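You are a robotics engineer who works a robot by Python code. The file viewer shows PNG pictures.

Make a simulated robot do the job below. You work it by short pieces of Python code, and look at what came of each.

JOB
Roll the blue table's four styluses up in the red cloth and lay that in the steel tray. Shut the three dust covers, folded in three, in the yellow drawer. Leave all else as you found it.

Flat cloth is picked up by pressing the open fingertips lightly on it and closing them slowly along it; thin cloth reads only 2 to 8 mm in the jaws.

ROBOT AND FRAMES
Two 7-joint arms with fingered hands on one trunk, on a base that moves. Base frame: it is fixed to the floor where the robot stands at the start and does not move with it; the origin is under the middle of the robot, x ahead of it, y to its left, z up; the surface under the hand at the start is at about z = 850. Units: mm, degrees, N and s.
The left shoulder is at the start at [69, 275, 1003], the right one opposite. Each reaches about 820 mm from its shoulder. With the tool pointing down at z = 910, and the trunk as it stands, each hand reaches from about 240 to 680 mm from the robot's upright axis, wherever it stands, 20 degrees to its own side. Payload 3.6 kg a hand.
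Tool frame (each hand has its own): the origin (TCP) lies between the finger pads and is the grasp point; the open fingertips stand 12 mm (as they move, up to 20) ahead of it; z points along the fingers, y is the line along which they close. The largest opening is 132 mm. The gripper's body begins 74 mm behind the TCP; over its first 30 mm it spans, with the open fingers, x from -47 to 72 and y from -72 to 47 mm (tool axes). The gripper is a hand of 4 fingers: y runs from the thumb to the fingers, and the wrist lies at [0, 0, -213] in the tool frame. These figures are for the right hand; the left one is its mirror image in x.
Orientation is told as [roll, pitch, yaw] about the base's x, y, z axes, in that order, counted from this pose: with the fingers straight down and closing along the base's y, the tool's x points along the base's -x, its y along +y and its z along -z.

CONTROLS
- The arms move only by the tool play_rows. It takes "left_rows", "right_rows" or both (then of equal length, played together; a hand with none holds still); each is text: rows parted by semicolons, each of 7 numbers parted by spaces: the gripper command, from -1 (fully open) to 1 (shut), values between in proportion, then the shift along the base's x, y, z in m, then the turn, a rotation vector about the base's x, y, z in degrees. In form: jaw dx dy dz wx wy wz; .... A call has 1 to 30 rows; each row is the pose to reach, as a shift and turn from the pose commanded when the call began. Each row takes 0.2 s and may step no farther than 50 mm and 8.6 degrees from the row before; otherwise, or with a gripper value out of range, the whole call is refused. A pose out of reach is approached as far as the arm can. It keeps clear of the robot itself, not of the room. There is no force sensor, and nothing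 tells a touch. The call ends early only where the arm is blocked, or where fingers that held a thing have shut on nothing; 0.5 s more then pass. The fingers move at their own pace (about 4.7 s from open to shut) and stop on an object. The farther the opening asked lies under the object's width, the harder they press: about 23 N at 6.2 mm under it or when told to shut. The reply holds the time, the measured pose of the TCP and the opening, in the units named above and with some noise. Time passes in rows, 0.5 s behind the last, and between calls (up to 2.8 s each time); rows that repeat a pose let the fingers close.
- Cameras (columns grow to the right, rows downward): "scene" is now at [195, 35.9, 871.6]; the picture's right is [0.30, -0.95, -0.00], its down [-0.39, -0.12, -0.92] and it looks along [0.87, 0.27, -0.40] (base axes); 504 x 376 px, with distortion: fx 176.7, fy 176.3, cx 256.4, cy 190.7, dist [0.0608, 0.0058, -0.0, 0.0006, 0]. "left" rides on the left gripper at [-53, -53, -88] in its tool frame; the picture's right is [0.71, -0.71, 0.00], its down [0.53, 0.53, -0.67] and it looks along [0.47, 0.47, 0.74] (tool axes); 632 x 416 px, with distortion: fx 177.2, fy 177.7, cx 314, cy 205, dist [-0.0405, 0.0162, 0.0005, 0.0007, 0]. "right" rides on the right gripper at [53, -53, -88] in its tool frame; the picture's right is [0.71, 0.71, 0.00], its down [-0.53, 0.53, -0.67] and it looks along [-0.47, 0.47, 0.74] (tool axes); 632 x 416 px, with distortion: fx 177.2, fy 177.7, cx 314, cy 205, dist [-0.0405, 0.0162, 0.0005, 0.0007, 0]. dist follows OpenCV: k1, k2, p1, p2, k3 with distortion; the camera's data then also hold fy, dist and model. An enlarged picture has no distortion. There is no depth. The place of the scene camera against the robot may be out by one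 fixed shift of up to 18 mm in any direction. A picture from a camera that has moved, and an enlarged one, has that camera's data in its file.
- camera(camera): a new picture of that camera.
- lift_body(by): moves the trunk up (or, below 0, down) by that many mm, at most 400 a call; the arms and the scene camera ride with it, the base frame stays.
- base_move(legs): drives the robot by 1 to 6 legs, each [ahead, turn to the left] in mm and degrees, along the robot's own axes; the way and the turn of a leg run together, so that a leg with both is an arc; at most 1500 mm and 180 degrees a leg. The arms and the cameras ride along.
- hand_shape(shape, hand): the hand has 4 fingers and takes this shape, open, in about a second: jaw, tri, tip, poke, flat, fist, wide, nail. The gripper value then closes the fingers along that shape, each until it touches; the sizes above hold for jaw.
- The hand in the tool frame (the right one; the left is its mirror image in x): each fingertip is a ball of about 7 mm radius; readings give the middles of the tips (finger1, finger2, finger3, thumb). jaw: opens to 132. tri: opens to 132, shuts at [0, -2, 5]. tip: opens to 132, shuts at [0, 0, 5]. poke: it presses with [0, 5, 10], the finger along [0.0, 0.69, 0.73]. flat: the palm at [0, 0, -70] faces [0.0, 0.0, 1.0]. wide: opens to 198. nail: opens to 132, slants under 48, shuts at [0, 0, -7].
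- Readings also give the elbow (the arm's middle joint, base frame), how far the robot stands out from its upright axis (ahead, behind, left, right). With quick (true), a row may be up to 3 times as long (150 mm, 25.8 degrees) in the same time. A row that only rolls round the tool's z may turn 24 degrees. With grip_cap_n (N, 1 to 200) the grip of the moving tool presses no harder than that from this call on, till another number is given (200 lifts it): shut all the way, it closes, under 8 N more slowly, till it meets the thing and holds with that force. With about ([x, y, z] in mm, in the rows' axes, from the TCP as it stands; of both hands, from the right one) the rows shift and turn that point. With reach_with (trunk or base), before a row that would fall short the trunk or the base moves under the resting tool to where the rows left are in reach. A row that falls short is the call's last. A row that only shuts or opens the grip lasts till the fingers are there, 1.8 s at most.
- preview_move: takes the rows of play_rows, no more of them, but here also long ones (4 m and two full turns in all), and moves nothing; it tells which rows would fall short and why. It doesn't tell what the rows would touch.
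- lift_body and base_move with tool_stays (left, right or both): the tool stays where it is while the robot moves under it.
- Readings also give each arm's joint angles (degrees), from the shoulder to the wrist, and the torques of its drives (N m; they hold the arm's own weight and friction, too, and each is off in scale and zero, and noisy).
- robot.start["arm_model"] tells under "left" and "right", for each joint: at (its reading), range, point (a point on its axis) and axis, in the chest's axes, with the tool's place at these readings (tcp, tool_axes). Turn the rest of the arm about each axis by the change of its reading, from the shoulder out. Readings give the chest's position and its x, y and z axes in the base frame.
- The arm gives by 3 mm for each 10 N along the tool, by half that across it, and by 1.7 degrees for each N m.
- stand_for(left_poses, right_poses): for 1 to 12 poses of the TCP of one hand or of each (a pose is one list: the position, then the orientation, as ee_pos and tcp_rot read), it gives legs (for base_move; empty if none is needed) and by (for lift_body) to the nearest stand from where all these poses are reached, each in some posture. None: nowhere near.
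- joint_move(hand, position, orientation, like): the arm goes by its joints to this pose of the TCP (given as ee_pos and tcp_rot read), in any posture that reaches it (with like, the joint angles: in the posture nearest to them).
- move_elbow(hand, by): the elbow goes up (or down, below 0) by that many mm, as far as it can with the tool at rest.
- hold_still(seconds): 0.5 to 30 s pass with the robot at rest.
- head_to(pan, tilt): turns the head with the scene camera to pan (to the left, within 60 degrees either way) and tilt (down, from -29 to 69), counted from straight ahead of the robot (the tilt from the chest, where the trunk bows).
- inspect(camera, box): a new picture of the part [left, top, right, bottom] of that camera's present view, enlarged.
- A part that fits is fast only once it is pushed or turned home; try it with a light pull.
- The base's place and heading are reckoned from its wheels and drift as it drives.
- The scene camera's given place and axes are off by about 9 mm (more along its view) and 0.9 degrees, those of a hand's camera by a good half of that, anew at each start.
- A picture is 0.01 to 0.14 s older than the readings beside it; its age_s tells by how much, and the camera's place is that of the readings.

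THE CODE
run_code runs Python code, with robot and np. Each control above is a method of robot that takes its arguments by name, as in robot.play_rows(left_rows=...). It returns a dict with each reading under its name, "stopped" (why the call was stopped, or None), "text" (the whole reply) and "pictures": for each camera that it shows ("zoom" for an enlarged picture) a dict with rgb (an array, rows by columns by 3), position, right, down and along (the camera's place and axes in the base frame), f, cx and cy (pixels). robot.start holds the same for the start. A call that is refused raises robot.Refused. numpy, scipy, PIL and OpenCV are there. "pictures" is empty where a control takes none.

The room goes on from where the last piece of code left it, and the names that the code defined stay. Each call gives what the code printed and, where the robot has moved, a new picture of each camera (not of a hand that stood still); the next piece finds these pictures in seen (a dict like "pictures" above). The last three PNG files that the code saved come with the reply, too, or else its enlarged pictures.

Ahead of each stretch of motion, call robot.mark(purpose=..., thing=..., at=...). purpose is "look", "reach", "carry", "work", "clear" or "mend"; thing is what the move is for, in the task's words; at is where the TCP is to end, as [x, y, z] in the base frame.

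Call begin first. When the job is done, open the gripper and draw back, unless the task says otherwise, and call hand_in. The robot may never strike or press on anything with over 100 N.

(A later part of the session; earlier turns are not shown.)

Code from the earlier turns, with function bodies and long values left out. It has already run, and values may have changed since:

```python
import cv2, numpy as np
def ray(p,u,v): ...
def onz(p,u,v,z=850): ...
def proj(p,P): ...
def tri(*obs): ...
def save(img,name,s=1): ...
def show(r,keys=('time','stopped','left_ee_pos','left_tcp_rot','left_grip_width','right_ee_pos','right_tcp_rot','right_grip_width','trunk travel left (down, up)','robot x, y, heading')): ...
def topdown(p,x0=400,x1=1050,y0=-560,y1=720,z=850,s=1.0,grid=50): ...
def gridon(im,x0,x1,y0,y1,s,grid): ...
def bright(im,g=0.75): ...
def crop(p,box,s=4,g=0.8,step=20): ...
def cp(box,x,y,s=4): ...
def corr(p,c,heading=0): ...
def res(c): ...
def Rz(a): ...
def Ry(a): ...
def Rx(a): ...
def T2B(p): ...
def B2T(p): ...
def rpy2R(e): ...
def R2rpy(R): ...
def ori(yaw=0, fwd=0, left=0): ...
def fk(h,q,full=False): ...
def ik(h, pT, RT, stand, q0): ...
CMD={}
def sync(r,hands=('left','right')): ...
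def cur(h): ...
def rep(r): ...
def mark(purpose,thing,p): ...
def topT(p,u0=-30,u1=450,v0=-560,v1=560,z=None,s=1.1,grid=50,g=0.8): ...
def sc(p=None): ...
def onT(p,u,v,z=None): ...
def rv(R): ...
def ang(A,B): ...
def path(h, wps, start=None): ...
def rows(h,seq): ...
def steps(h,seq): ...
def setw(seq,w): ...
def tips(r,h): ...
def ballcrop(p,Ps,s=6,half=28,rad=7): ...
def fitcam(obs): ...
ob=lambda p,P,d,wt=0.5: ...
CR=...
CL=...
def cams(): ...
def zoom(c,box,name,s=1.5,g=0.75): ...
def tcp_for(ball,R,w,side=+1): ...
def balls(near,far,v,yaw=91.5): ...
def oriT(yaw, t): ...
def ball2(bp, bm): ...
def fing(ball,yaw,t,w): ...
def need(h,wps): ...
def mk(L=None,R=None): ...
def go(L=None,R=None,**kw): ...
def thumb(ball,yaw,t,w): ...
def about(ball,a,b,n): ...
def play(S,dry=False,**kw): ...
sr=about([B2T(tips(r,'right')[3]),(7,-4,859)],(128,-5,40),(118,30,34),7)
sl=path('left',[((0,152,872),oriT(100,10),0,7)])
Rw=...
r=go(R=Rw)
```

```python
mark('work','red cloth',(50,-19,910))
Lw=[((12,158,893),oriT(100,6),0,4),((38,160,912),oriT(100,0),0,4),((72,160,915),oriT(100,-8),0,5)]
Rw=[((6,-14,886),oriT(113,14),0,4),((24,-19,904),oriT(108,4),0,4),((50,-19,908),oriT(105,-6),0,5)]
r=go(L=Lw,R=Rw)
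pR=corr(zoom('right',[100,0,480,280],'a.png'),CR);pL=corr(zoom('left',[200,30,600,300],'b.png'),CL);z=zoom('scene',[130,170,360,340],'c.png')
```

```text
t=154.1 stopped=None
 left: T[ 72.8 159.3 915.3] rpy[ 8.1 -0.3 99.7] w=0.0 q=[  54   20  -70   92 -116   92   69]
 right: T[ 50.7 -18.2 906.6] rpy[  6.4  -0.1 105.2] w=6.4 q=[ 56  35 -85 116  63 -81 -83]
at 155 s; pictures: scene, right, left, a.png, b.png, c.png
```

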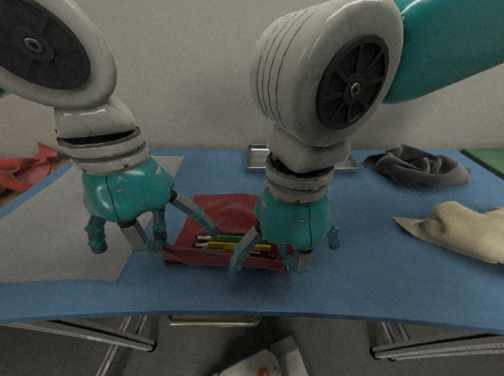

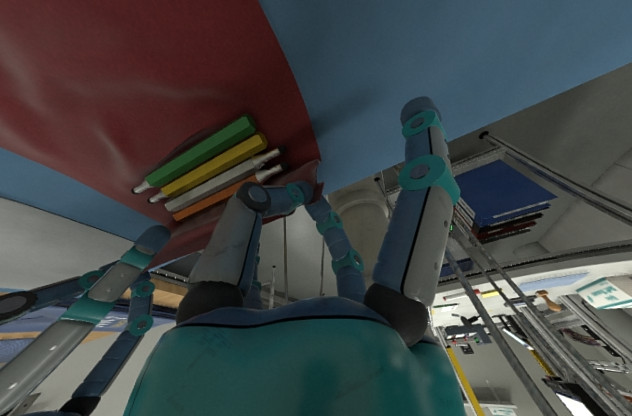

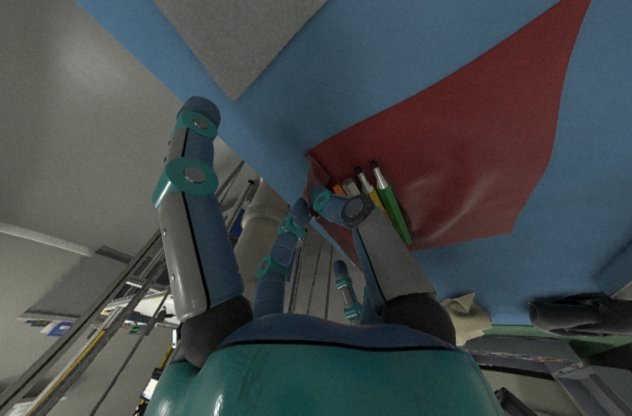

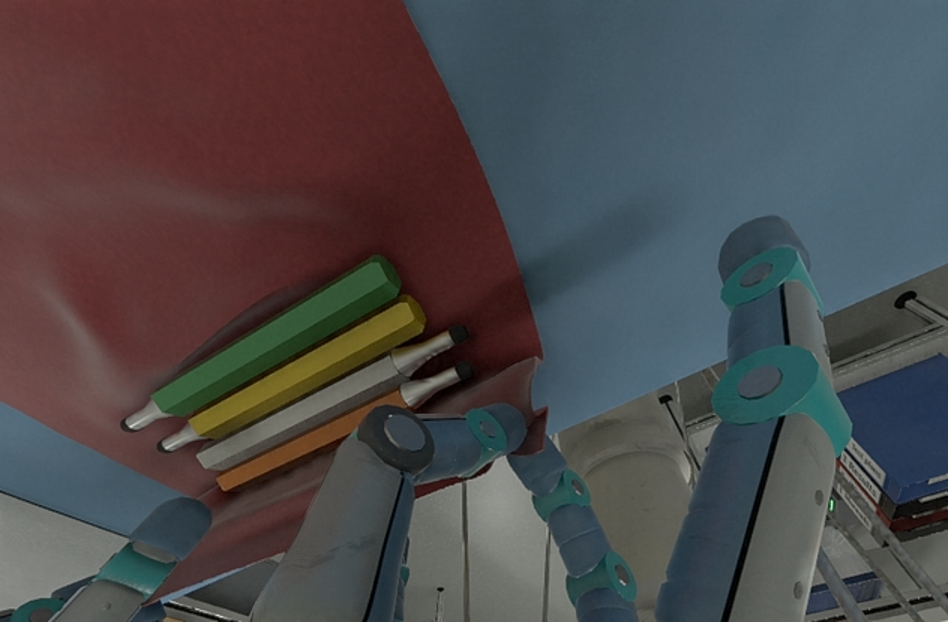

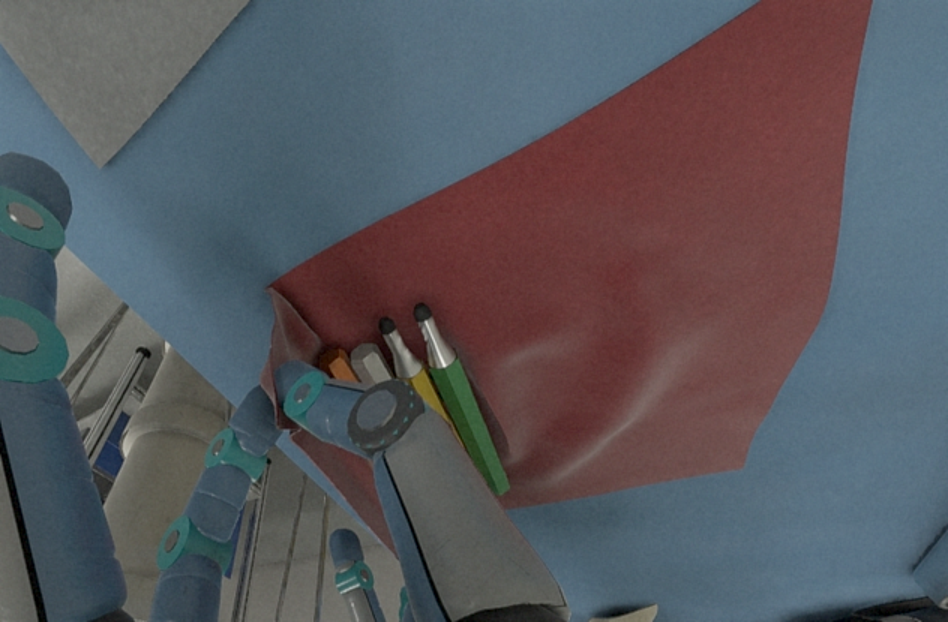

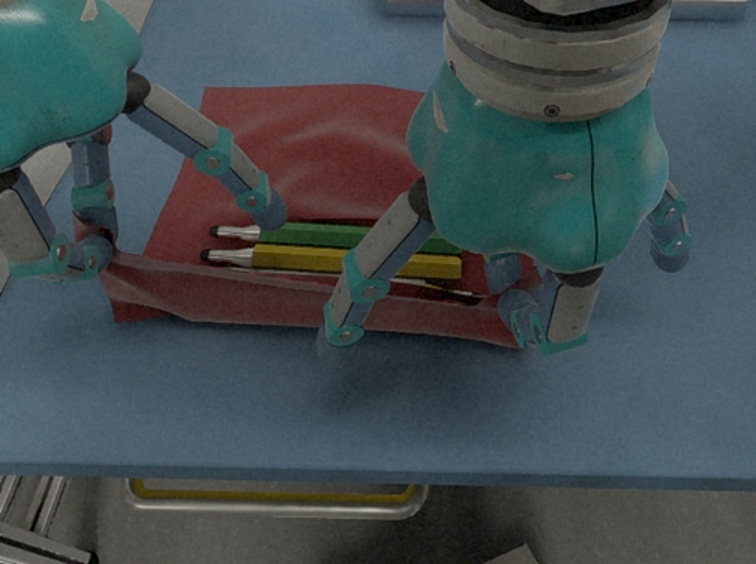

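```python
mark('work','red cloth',(118,-19,877))
Lw=[((108,160,910),oriT(100,-16),0,4),((140,160,877),oriT(100,-24),0,5)]
Rw=[((86,-19,906),oriT(105,-14),0,4),((119,-19,877),oriT(105,-24),0,5)]
r=go(L=Lw,R=Rw)
pR=corr(zoom('right',[150,50,450,280],'a.png'),CR);pL=corr(zoom('left',[220,70,520,300],'b.png'),CL);z=zoom('scene',[130,170,360,340],'c.png')
```

```text
t=157.4 stopped=None
 left: T[140.4 160.6 877.3] rpy[23.9 -0.4 99.6] w=0.0 q=[  63    0  -68   37 -104   92   37]
 right: T[119.7 -18.8 875.6] rpy[ 24.3  -0.3 105.2] w=4.2 q=[  56   31  -80   85   86  -81 -115]
at 158 s; pictures: scene, right, left, a.png, b.png, c.png
```

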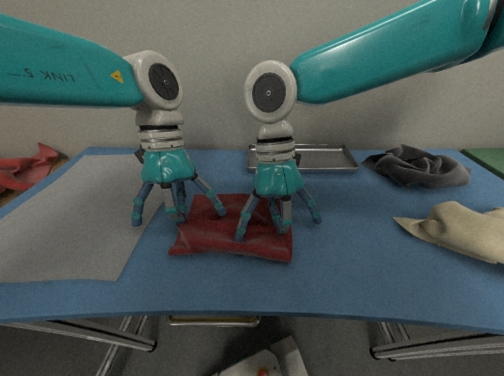

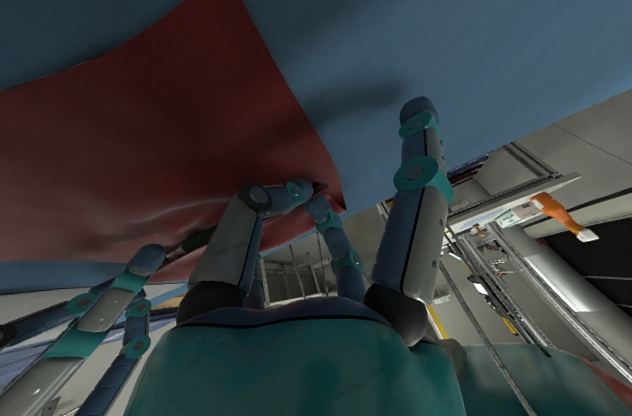

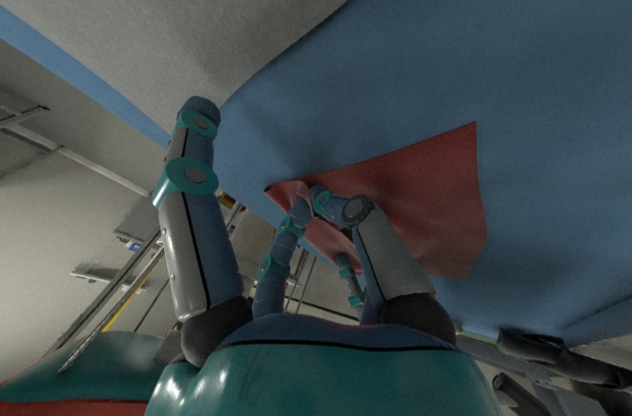

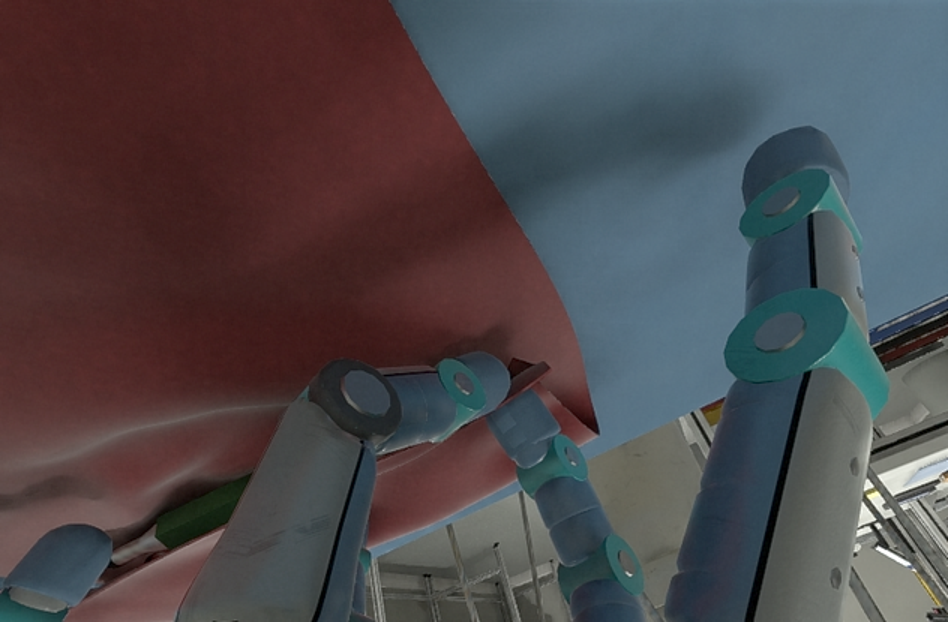

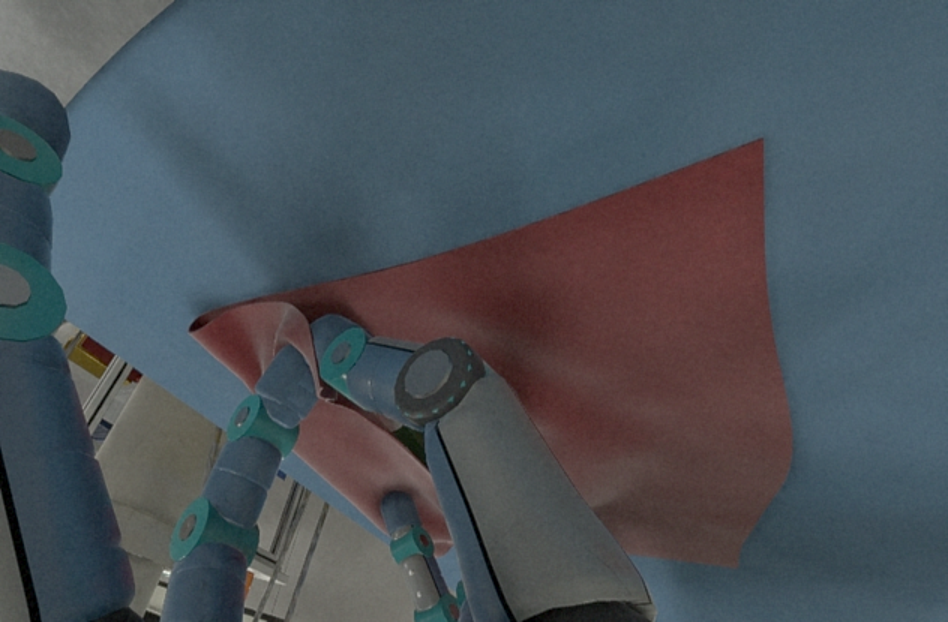

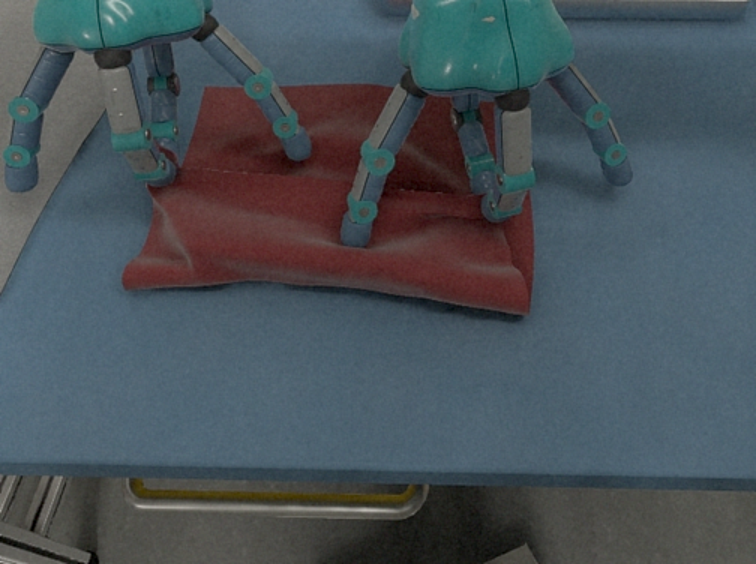

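```python
print('green',onT(pR,200/1.5,512/1.5,858),onT(pR,245/1.5,490/1.5,858),onT(pL,408/1.5,440/1.5,856))
print('edge',onT(z,290/1.5,177/1.5,868),onT(z,420/1.5,191/1.5,868))
save(topT(z,20,260,-60,210,z=853,s=3,grid=20),'a.png')
```

```text
green [126.4  86.5 858. ] [124.4  68.9 858. ] [112.8  77.  856. ]
edge [137.4  86.4 868. ] [128.1  12.5 868. ]
at 158 s; pictures: a.png
```

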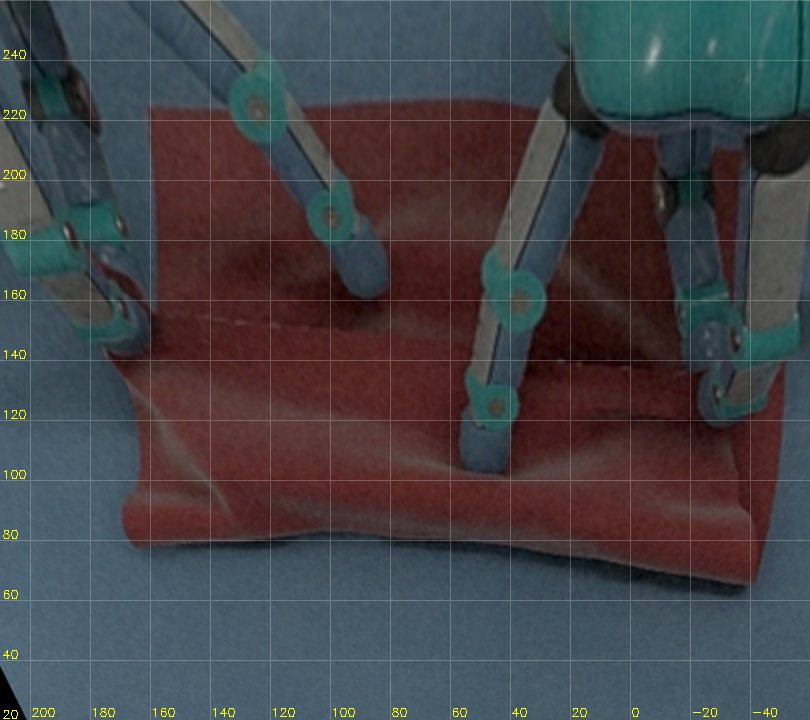

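```python
mark('clear','red cloth',(120,-40,930))
Lw=[((141,160,874),None,0,1),((143,160,874),None,20,3),((166,163,879),oriT(100,-14),22,4),((165,200,925),oriT(85,0),26,4),((120,310,950),oriT(60,0),40,5)]
Rw=[((120,-19,875),None,0,1),((122,-19,875),None,20,3),((146,-21,879),oriT(100,-18),22,4),((150,-25,920),oriT(92,-5),45,4),((135,-10,935),oriT(92,5),70,5)]
r=go(L=Lw,R=Rw)
pR=corr(zoom('right',[150,50,450,280],'a.png'),CR);z=zoom('scene',[130,170,360,340],'c.png');save(topT(z,20,260,-60,210,z=855,s=3,grid=20),'b.png')
```

```text
t=162.2 stopped=None
 left: T[120.4 310.4 950.3] rpy[-0.1  0.  59.9] w=38.7 q=[  60   42  -72   95 -110   81   15]
 right: T[135.6  -9.7 933. ] rpy[-4.3 -0.1 92.1] w=69.4 q=[ 60  38 -81 113  59 -82 -75]
at 162 s; pictures: scene, right, left, a.png, c.png, b.png
```

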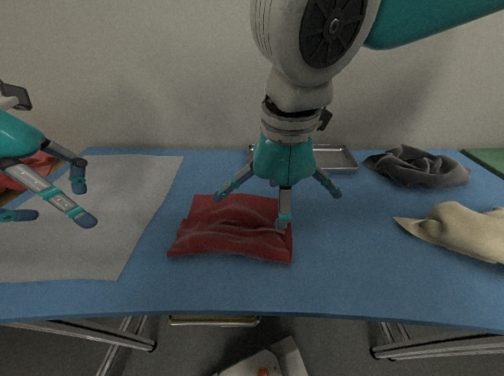

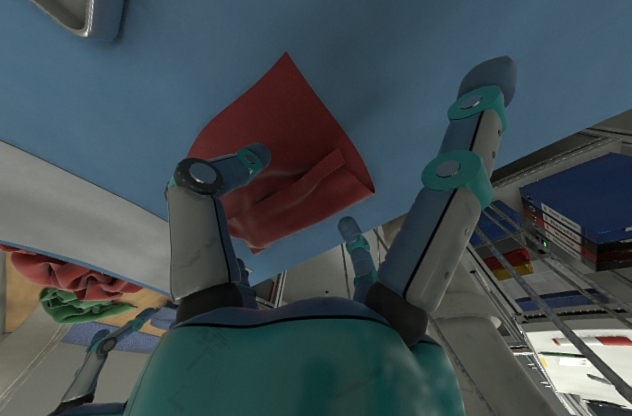

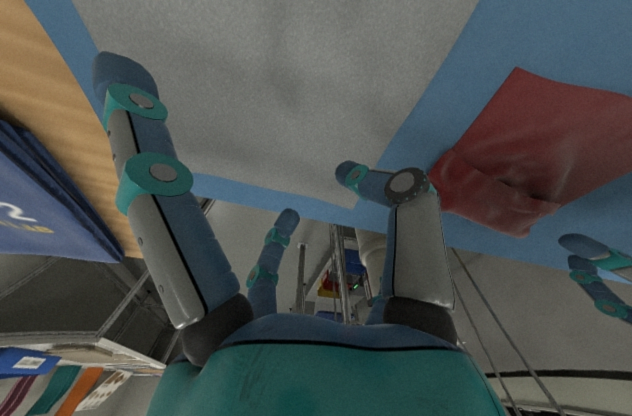

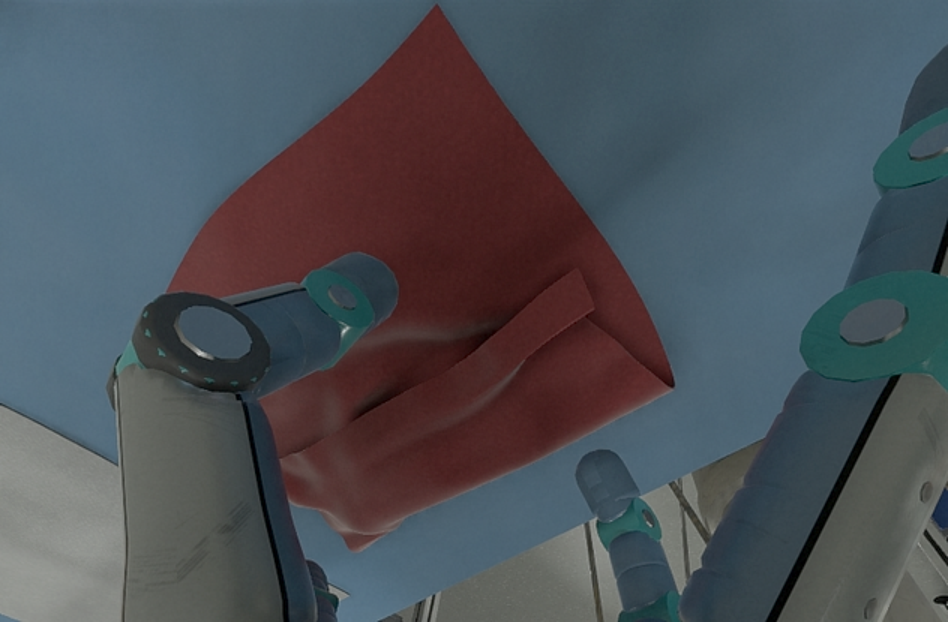

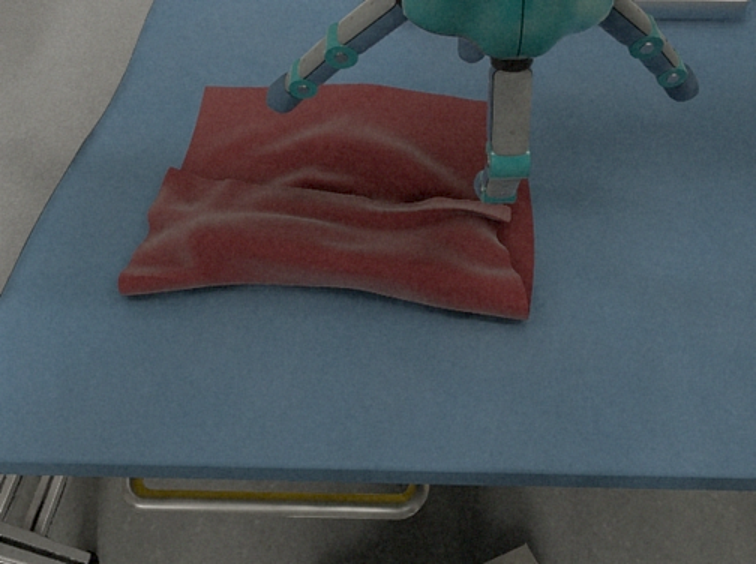

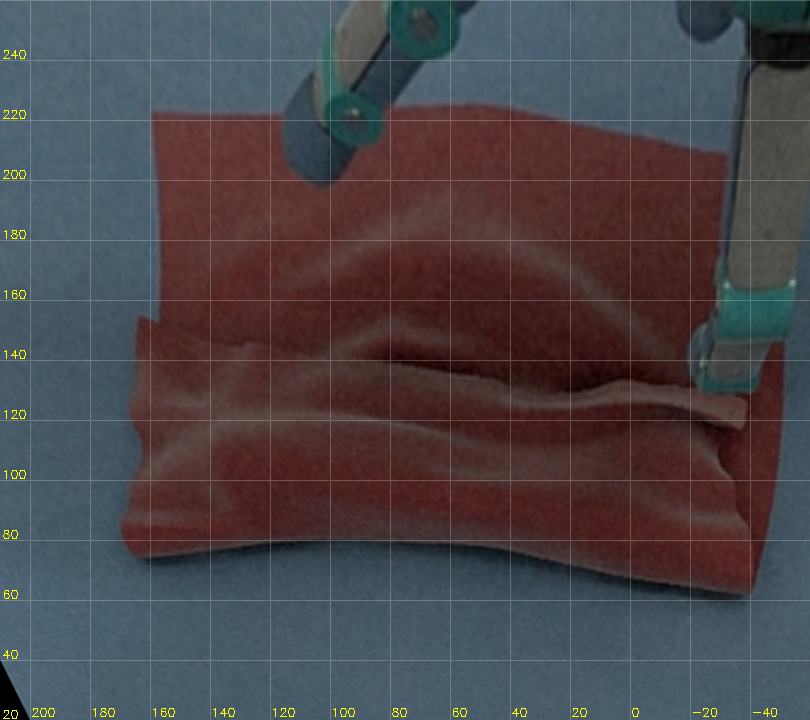

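```python
mark('reach','red cloth',(104,70,865))
r=robot.lift_body(by=-90,tool_stays='both');sync(r)
YW=96
def pin(c,t,w,yaw=None):
    # pose with the middle between the tips at c
    R=oriT(YW if yaw is None else yaw,t);return np.array(c,float)-R@np.array([0,0,5.]),R,w
Rw=[(*pin((106,70,900),3,70),5),(*pin((106,70,862),3,70),5)]
go(R=Rw+[(*pin((110,70,862),3,30),5),(*pin((122,70,880),-52,30),10)],dry=True)
r=go(R=Rw);print([B2T(t) for t in tips(r,'right')])
pR=corr(zoom('right',[150,50,450,280],'a.png'),CR);z=zoom('scene',[120,150,350,320],'c.png');pL=corr(zoom('left',[400,100,632,280],'b.png'),CL)
```

```text
preview: every row is in reach
t=166.6 stopped=None
 left: T[120.5 311.  950.3] rpy[ 0.   0.  59.9] w=39.0 q=[  66   47  -66  102 -102   90   18]
 right: T[105.8  69.4 866. ] rpy[-3.3  0.2 96. ] w=69.8 q=[ 67  25 -81 105  64 -85 -74]
[array([115.6, -25.8, 876.1]), array([ 64.7,  64.7, 858.5]), array([ 94.8, 165. , 874.5]), array([147.8,  73.7, 863. ])]
at 167 s; pictures: scene, right, a.png, c.png, b.png
```

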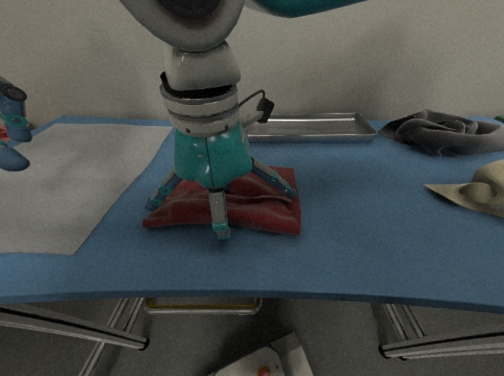

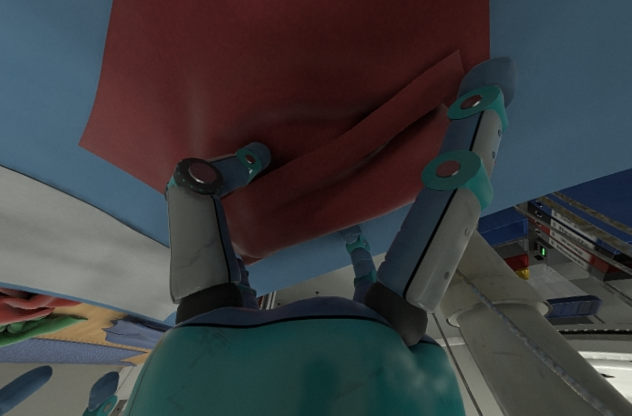

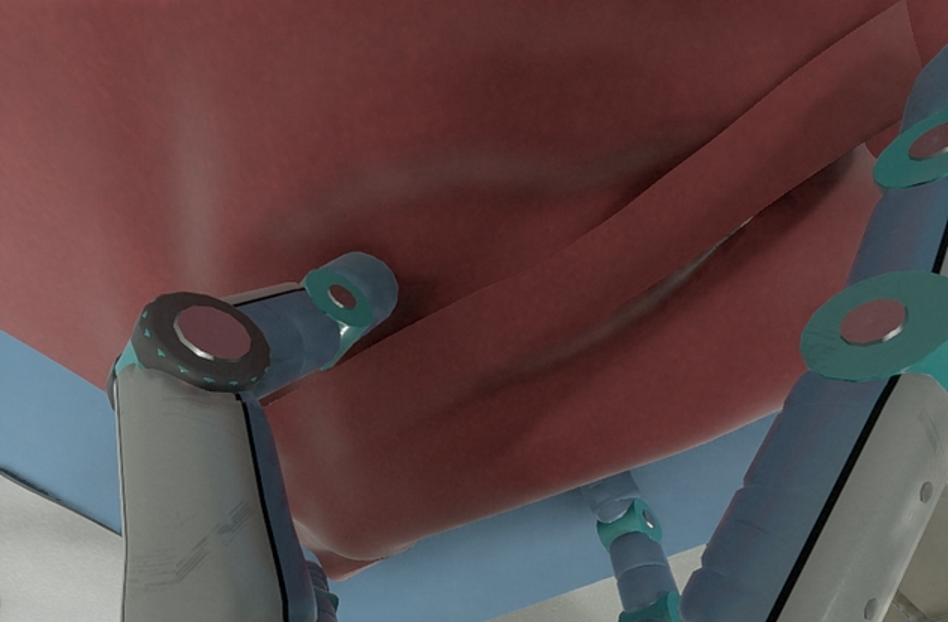

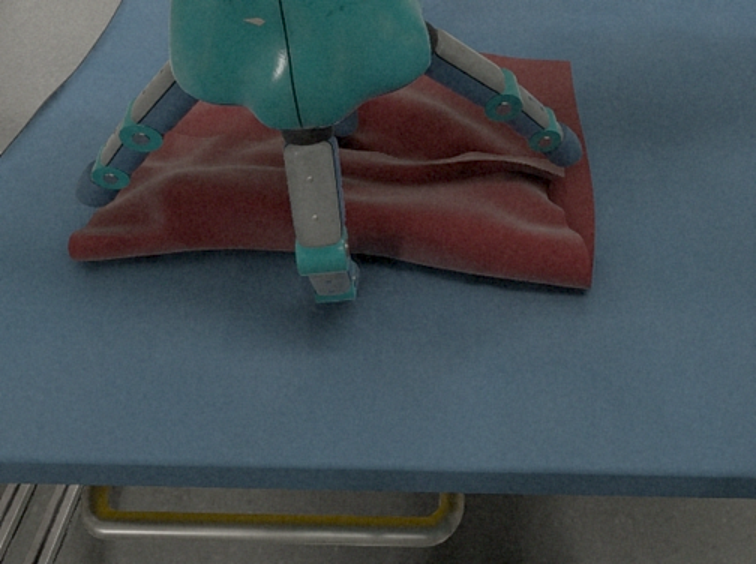

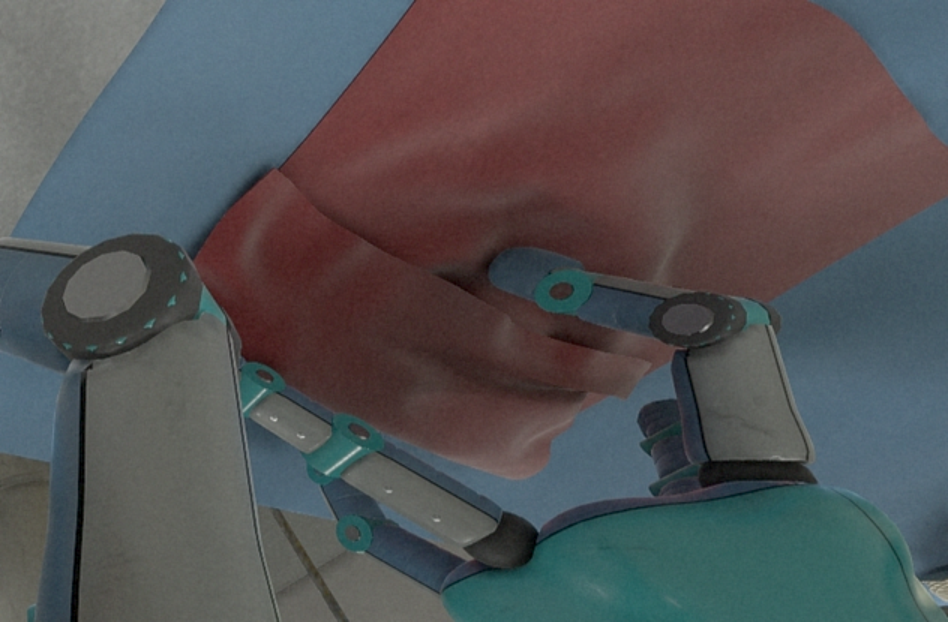

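```python
mark('work','red cloth',(112,70,866))
def bl(n,f,v=70,yaw=None):
    t=np.degrees(np.arctan2(f[1]-n[1],f[0]-n[0]));w=np.hypot(f[1]-n[1],f[0]-n[0])-14
    return pin(((n[0]+f[0])/2,v,(n[1]+f[1])/2),t,w,yaw)
Rw=[(*bl((68,858.7),(140,872)),3),(*bl((74,858.7),(133,861.5)),4),(*bl((88,859),(132,861)),5)]
r=go(R=Rw,grip_cap_n=14);print([B2T(t) for t in tips(r,'right')])
pR=corr(zoom('right',[150,50,450,280],'a.png'),CR);z=zoom('scene',[120,150,350,320],'c.png');pL=corr(zoom('left',[400,100,632,280],'b.png'),CL)
```

```text
t=169.7 stopped=None
 left: T[120.4 311.  950.3] rpy[ 0.   0.  59.9] w=39.0 q=[  66   46  -66  102 -102   90   18]
 right: T[109.3  69.9 865.7] rpy[-2.8  0.3 96.1] w=37.8 q=[ 67  25 -81 104  65 -85 -75]
[array([118.2, -10.7, 865.5]), array([ 86.7,  68.5, 860.6]), array([100. , 156.8, 867. ]), array([133.4,  72.7, 861.3])]
at 170 s; pictures: scene, right, a.png, c.png, b.png
```

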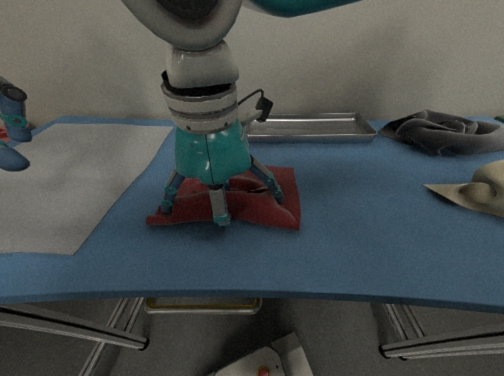

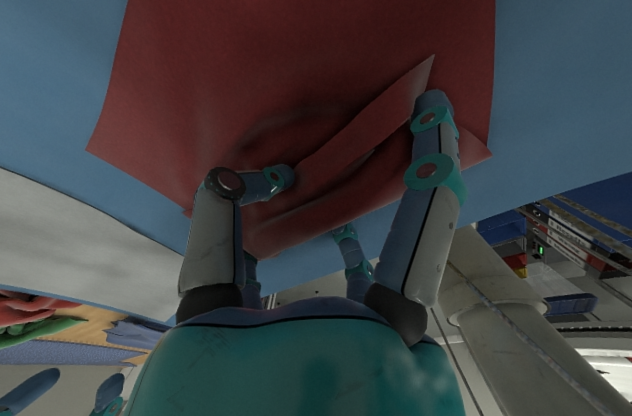

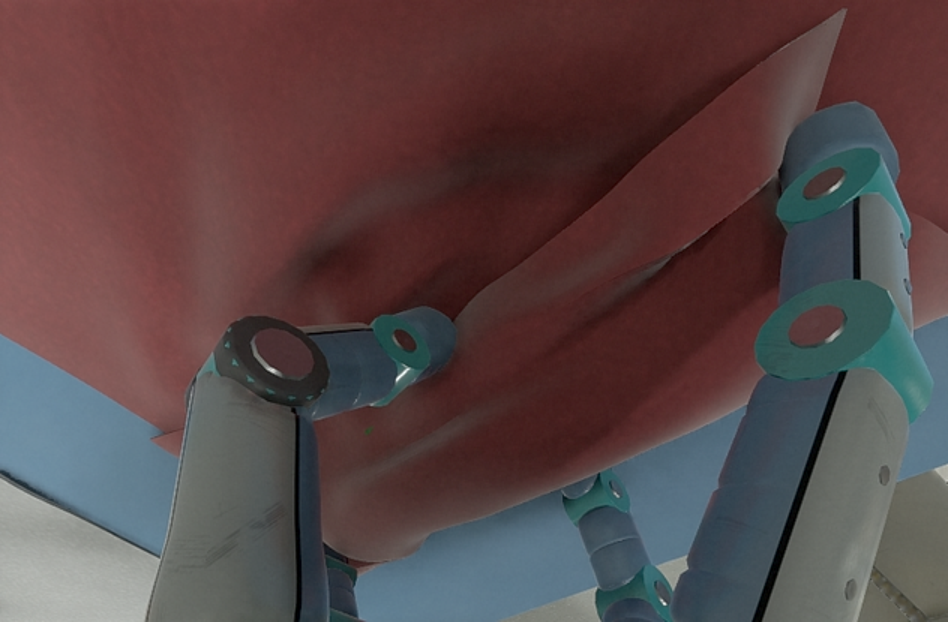

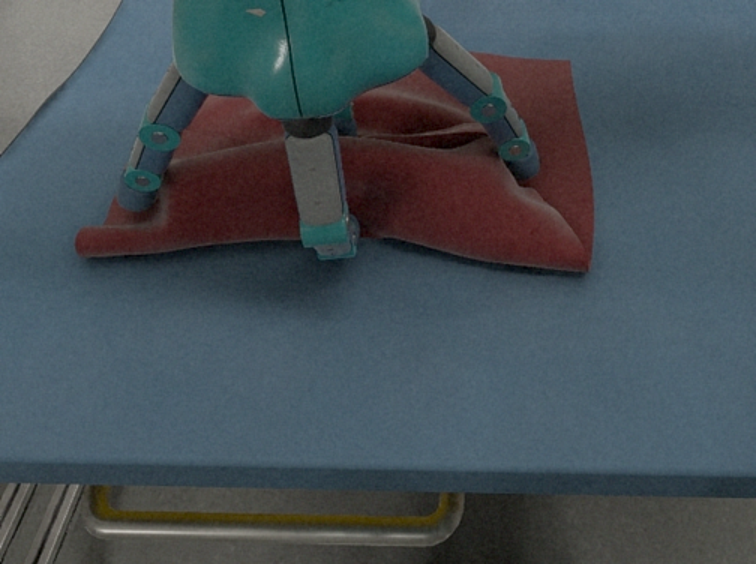

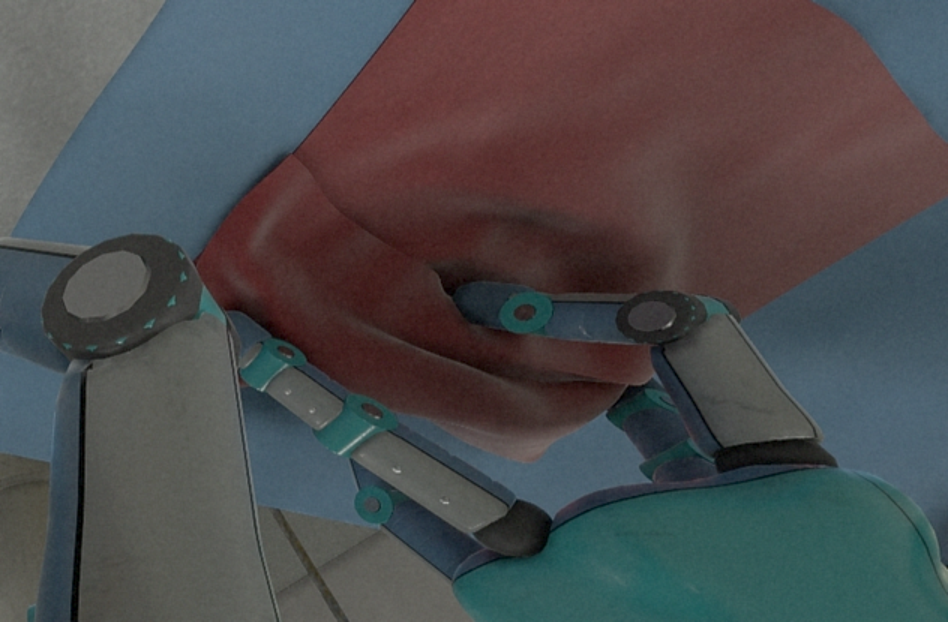

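```python
mark('work','red cloth',(130,70,881))
w0=CMD['right'][2]
Rw=[(*pin((110,70,876),-10,w0),3),(*pin((116,70,885),-36,w0),5),(*pin((130,70,879),-48,w0),4)]
r=go(R=Rw);print([B2T(t) for t in tips(r,'right')])
pR=corr(zoom('right',[150,50,450,280],'a.png'),CR);z=zoom('scene',[120,130,350,300],'c.png');pL=corr(zoom('left',[400,100,632,280],'b.png'),CL)
```

```text
!! time: 172.0
left_ee_pos: [577.6, 387.9, 950.2]
left_tcp_rot: [0.0, 0.0, 66.6]
left_grip_width: 39.0
left_shape: tip
left_fingertips: [[-96.0, 0.4, -10.0], [0.3, 25.6, 6.5], [96.1, -0.8, -9.6], [0.1, -25.9, 5.9]]
left_joint angles: [66.3, 46.6, -65.5, 102.4, -101.8, 89.7, 17.9]
left_joint torques: [14.91, 5.12, 5.58, 0.9, -0.03, 0.01, 0.07]
left_elbow: [340.8, 555.9, 1171.9]
right_ee_pos: [598.1, 147.6, 885.8]
right_tcp_rot: [20.9, 0.1, 102.8]
right_grip_width: 30.7
right_shape: tip
right_fingert
t=172.0 stopped=stopped in row 6 (right hand): the held thing left the tool; the commanded pose is now the measured one
 left: T[120.7 310.9 950.2] rpy[ 0.   0.  59.9] w=39.0 q=[  66   47  -66  102 -102   90   18]
 right: T[113.   69.9 885.8] rpy[20.9  0.1 96.1] w=30.7 q=[ 65  25 -72  88  89 -87 -94]
[array([125.7, -22.8, 892.3]), array([ 91.7,  67.5, 888.2]), array([105.4, 163. , 892.7]), array([131.7,  71.8, 873.7])]
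at 172 s; pictures: scene, right, a.png, c.png, b.png
```

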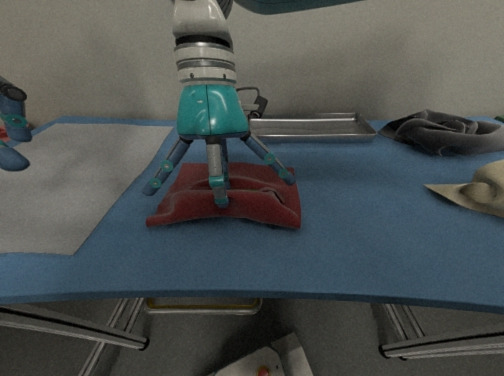

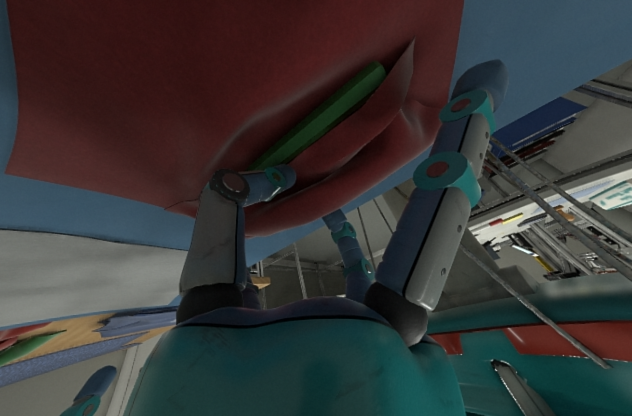

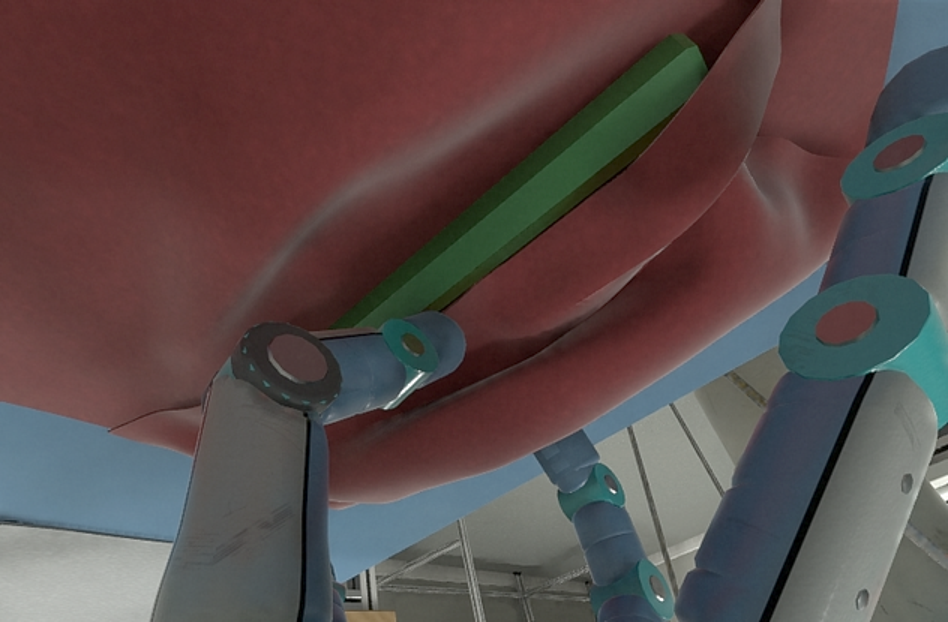

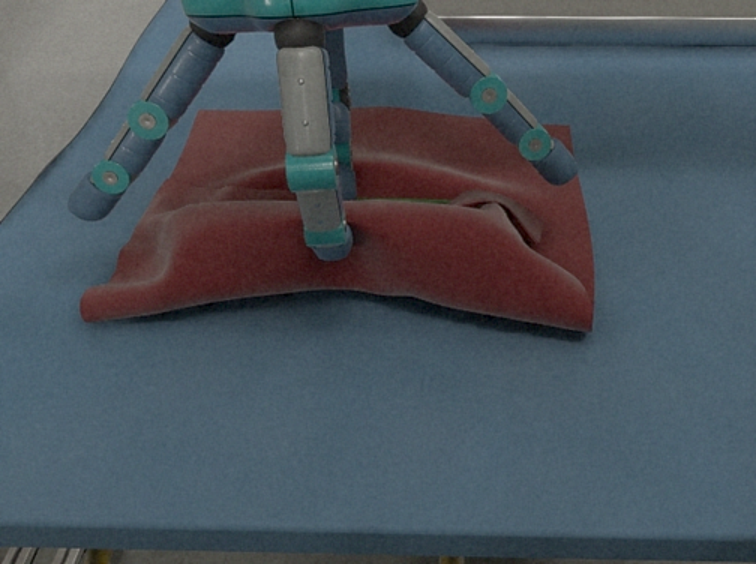

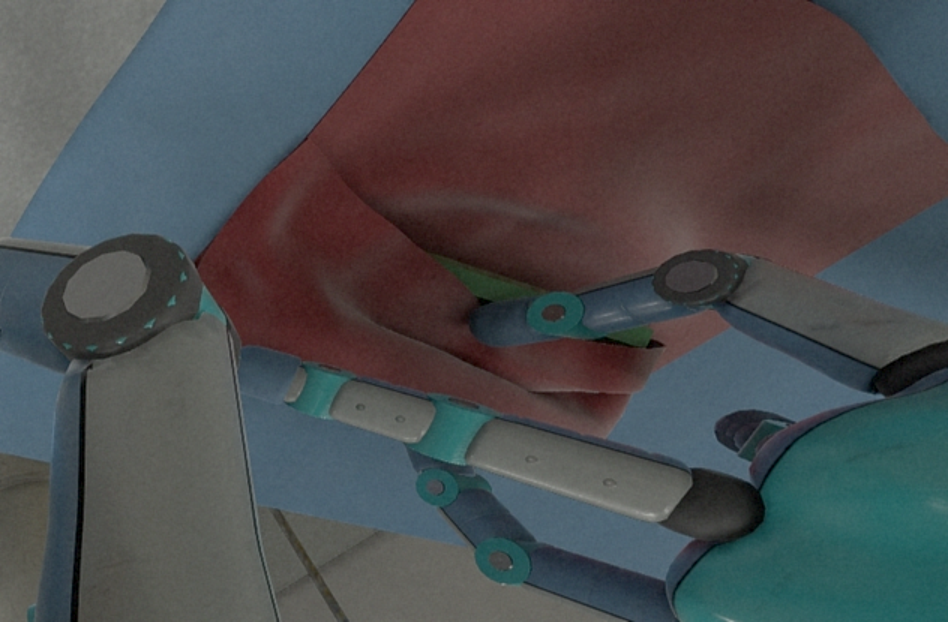

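```python
def T3(*o):
    X,e=tri(*[(p,u/1.5,v/1.5) for p,u,v in o]);return B2T(X),round(max(e),1)
print('shoulder R',T3((z,497,205),(pR,745,160)))
print('flap corner L',T3((pL,307,139),(pR,108,431)))
print('green end',onT(pR,683/1.5,50/1.5,859),'green mid',onT(pR,400/1.5,300/1.5,859),onT(pL,480/1.5,278/1.5,857))
print('far corners',onT(z,197/1.5,111/1.5,851),onT(z,570/1.5,126/1.5,851),'fold',onT(z,84/1.5,320/1.5,852),onT(z,590/1.5,331/1.5,852),onT(z,340/1.5,290/1.5,853))
zoom('right',[240,100,400,240],'a.png',g=0.55);zoom('scene',[140,170,310,240],'b.png',2,g=0.55);
```

```text
shoulder R (array([121.1,  -3.2, 874.1]), 3.5)
flap corner L (array([165.1, 163.7, 855.1]), 1.1)
green end [138.3   0.3 859. ] green mid [138.6  76.  859. ] [138.9  65.4 857. ]
far corners [223.1 161.5 851. ] [208.9 -54.6 851. ] fold [ 77.3 164.1 852. ] [ 72.4 -42.5 852. ] [ 92.   60.8 853. ]
at 172 s; pictures: a.png, b.png
```

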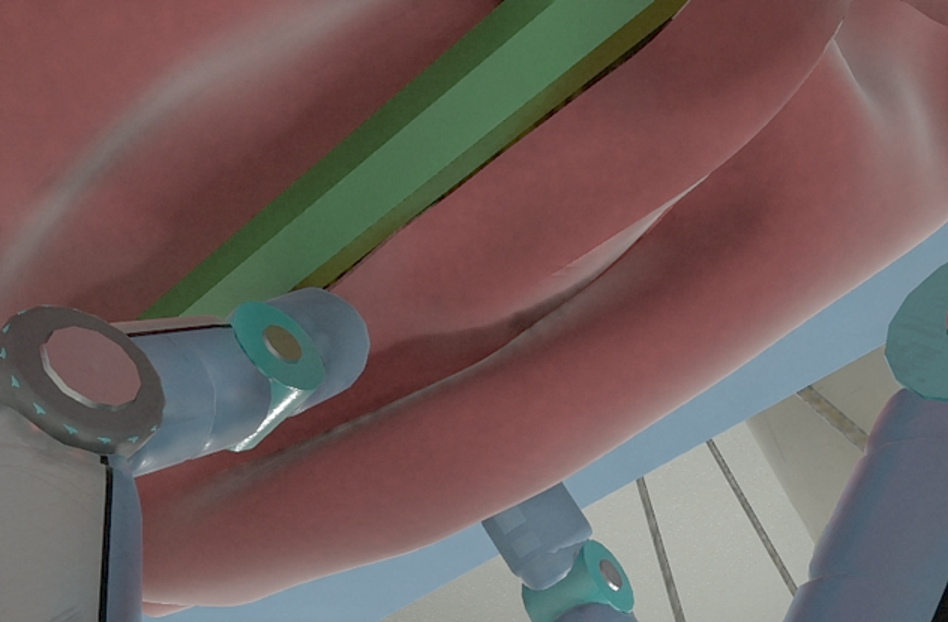

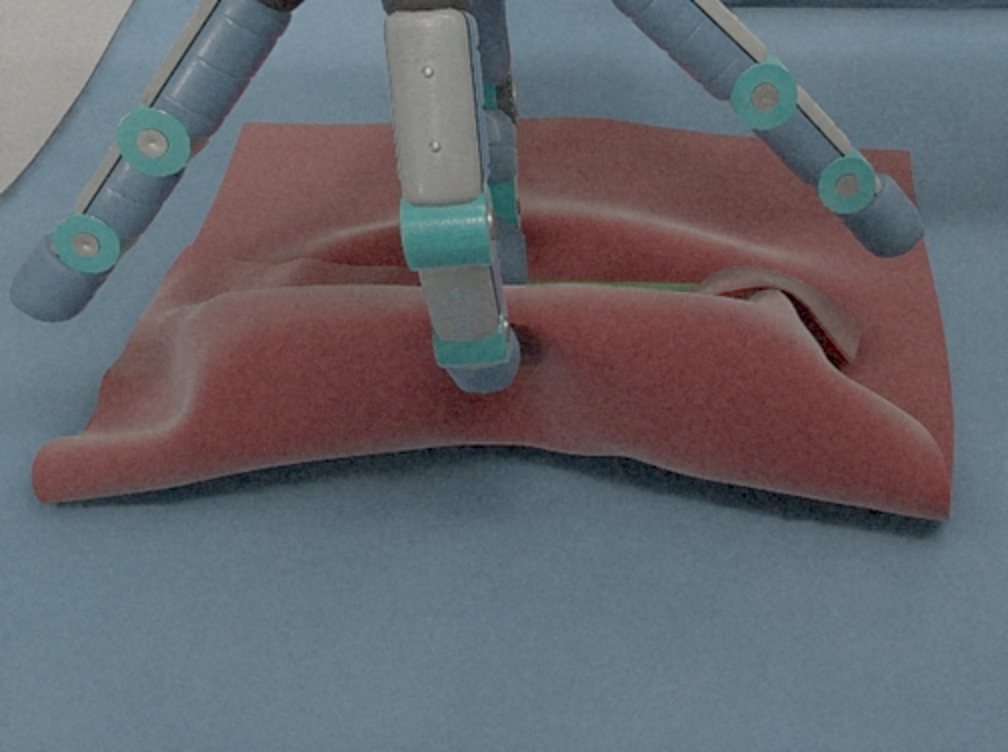

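```python
mark('mend','red cloth',(110,70,870))
Rw=[(*bl((88,886),(146,872)),4),(*bl((88,876),(154,861)),3),(*bl((72,874),(139,860.5)),6),(*bl((78,890),(146,880)),3)]
r=go(R=Rw,grip_cap_n=200)
mark('reach','red cloth',(190,-25,866))
Rw=[((150,30,920),oriT(70,-4),52,5),((190,-26,895),oriT(32,0),52,6)]
Lw=[((170,230,940),oriT(110,0),52,5),((202,134,895),oriT(150,0),52,6)]
r=go(L=Lw,R=Rw)
z=zoom('scene',[120,130,350,300],'c.png');H=cams()
save(topT(H['right'],60,260,-90,130,z=852,s=4,grid=10),'a.png');save(topT(H['left'],60,260,20,240,z=850,s=4,grid=10),'b.png')
```

```text
t=175.7 stopped=None
 left: T[120.5 311.  950.2] rpy[ 0.   0.  59.9] w=39.0 q=[  66   46  -66  102 -102   90   18]
 right: T[112.3  71.  890.2] rpy[ 8.5 -0.1 96.1] w=55.0 q=[ 67  26 -74  98  78 -86 -84]
t=179.4 stopped=None
 left: T[201.9 133.8 894.5] rpy[  0.2  -0.2 150. ] w=50.2 q=[  70   10  -65   68 -114   90  109]
 right: T[190.3 -26.  895.3] rpy[ 0.1  0.1 32.1] w=51.8 q=[ 59  44 -68 108  70 -88 -29]
at 179 s; pictures: scene, right, left, c.png, a.png, b.png
```

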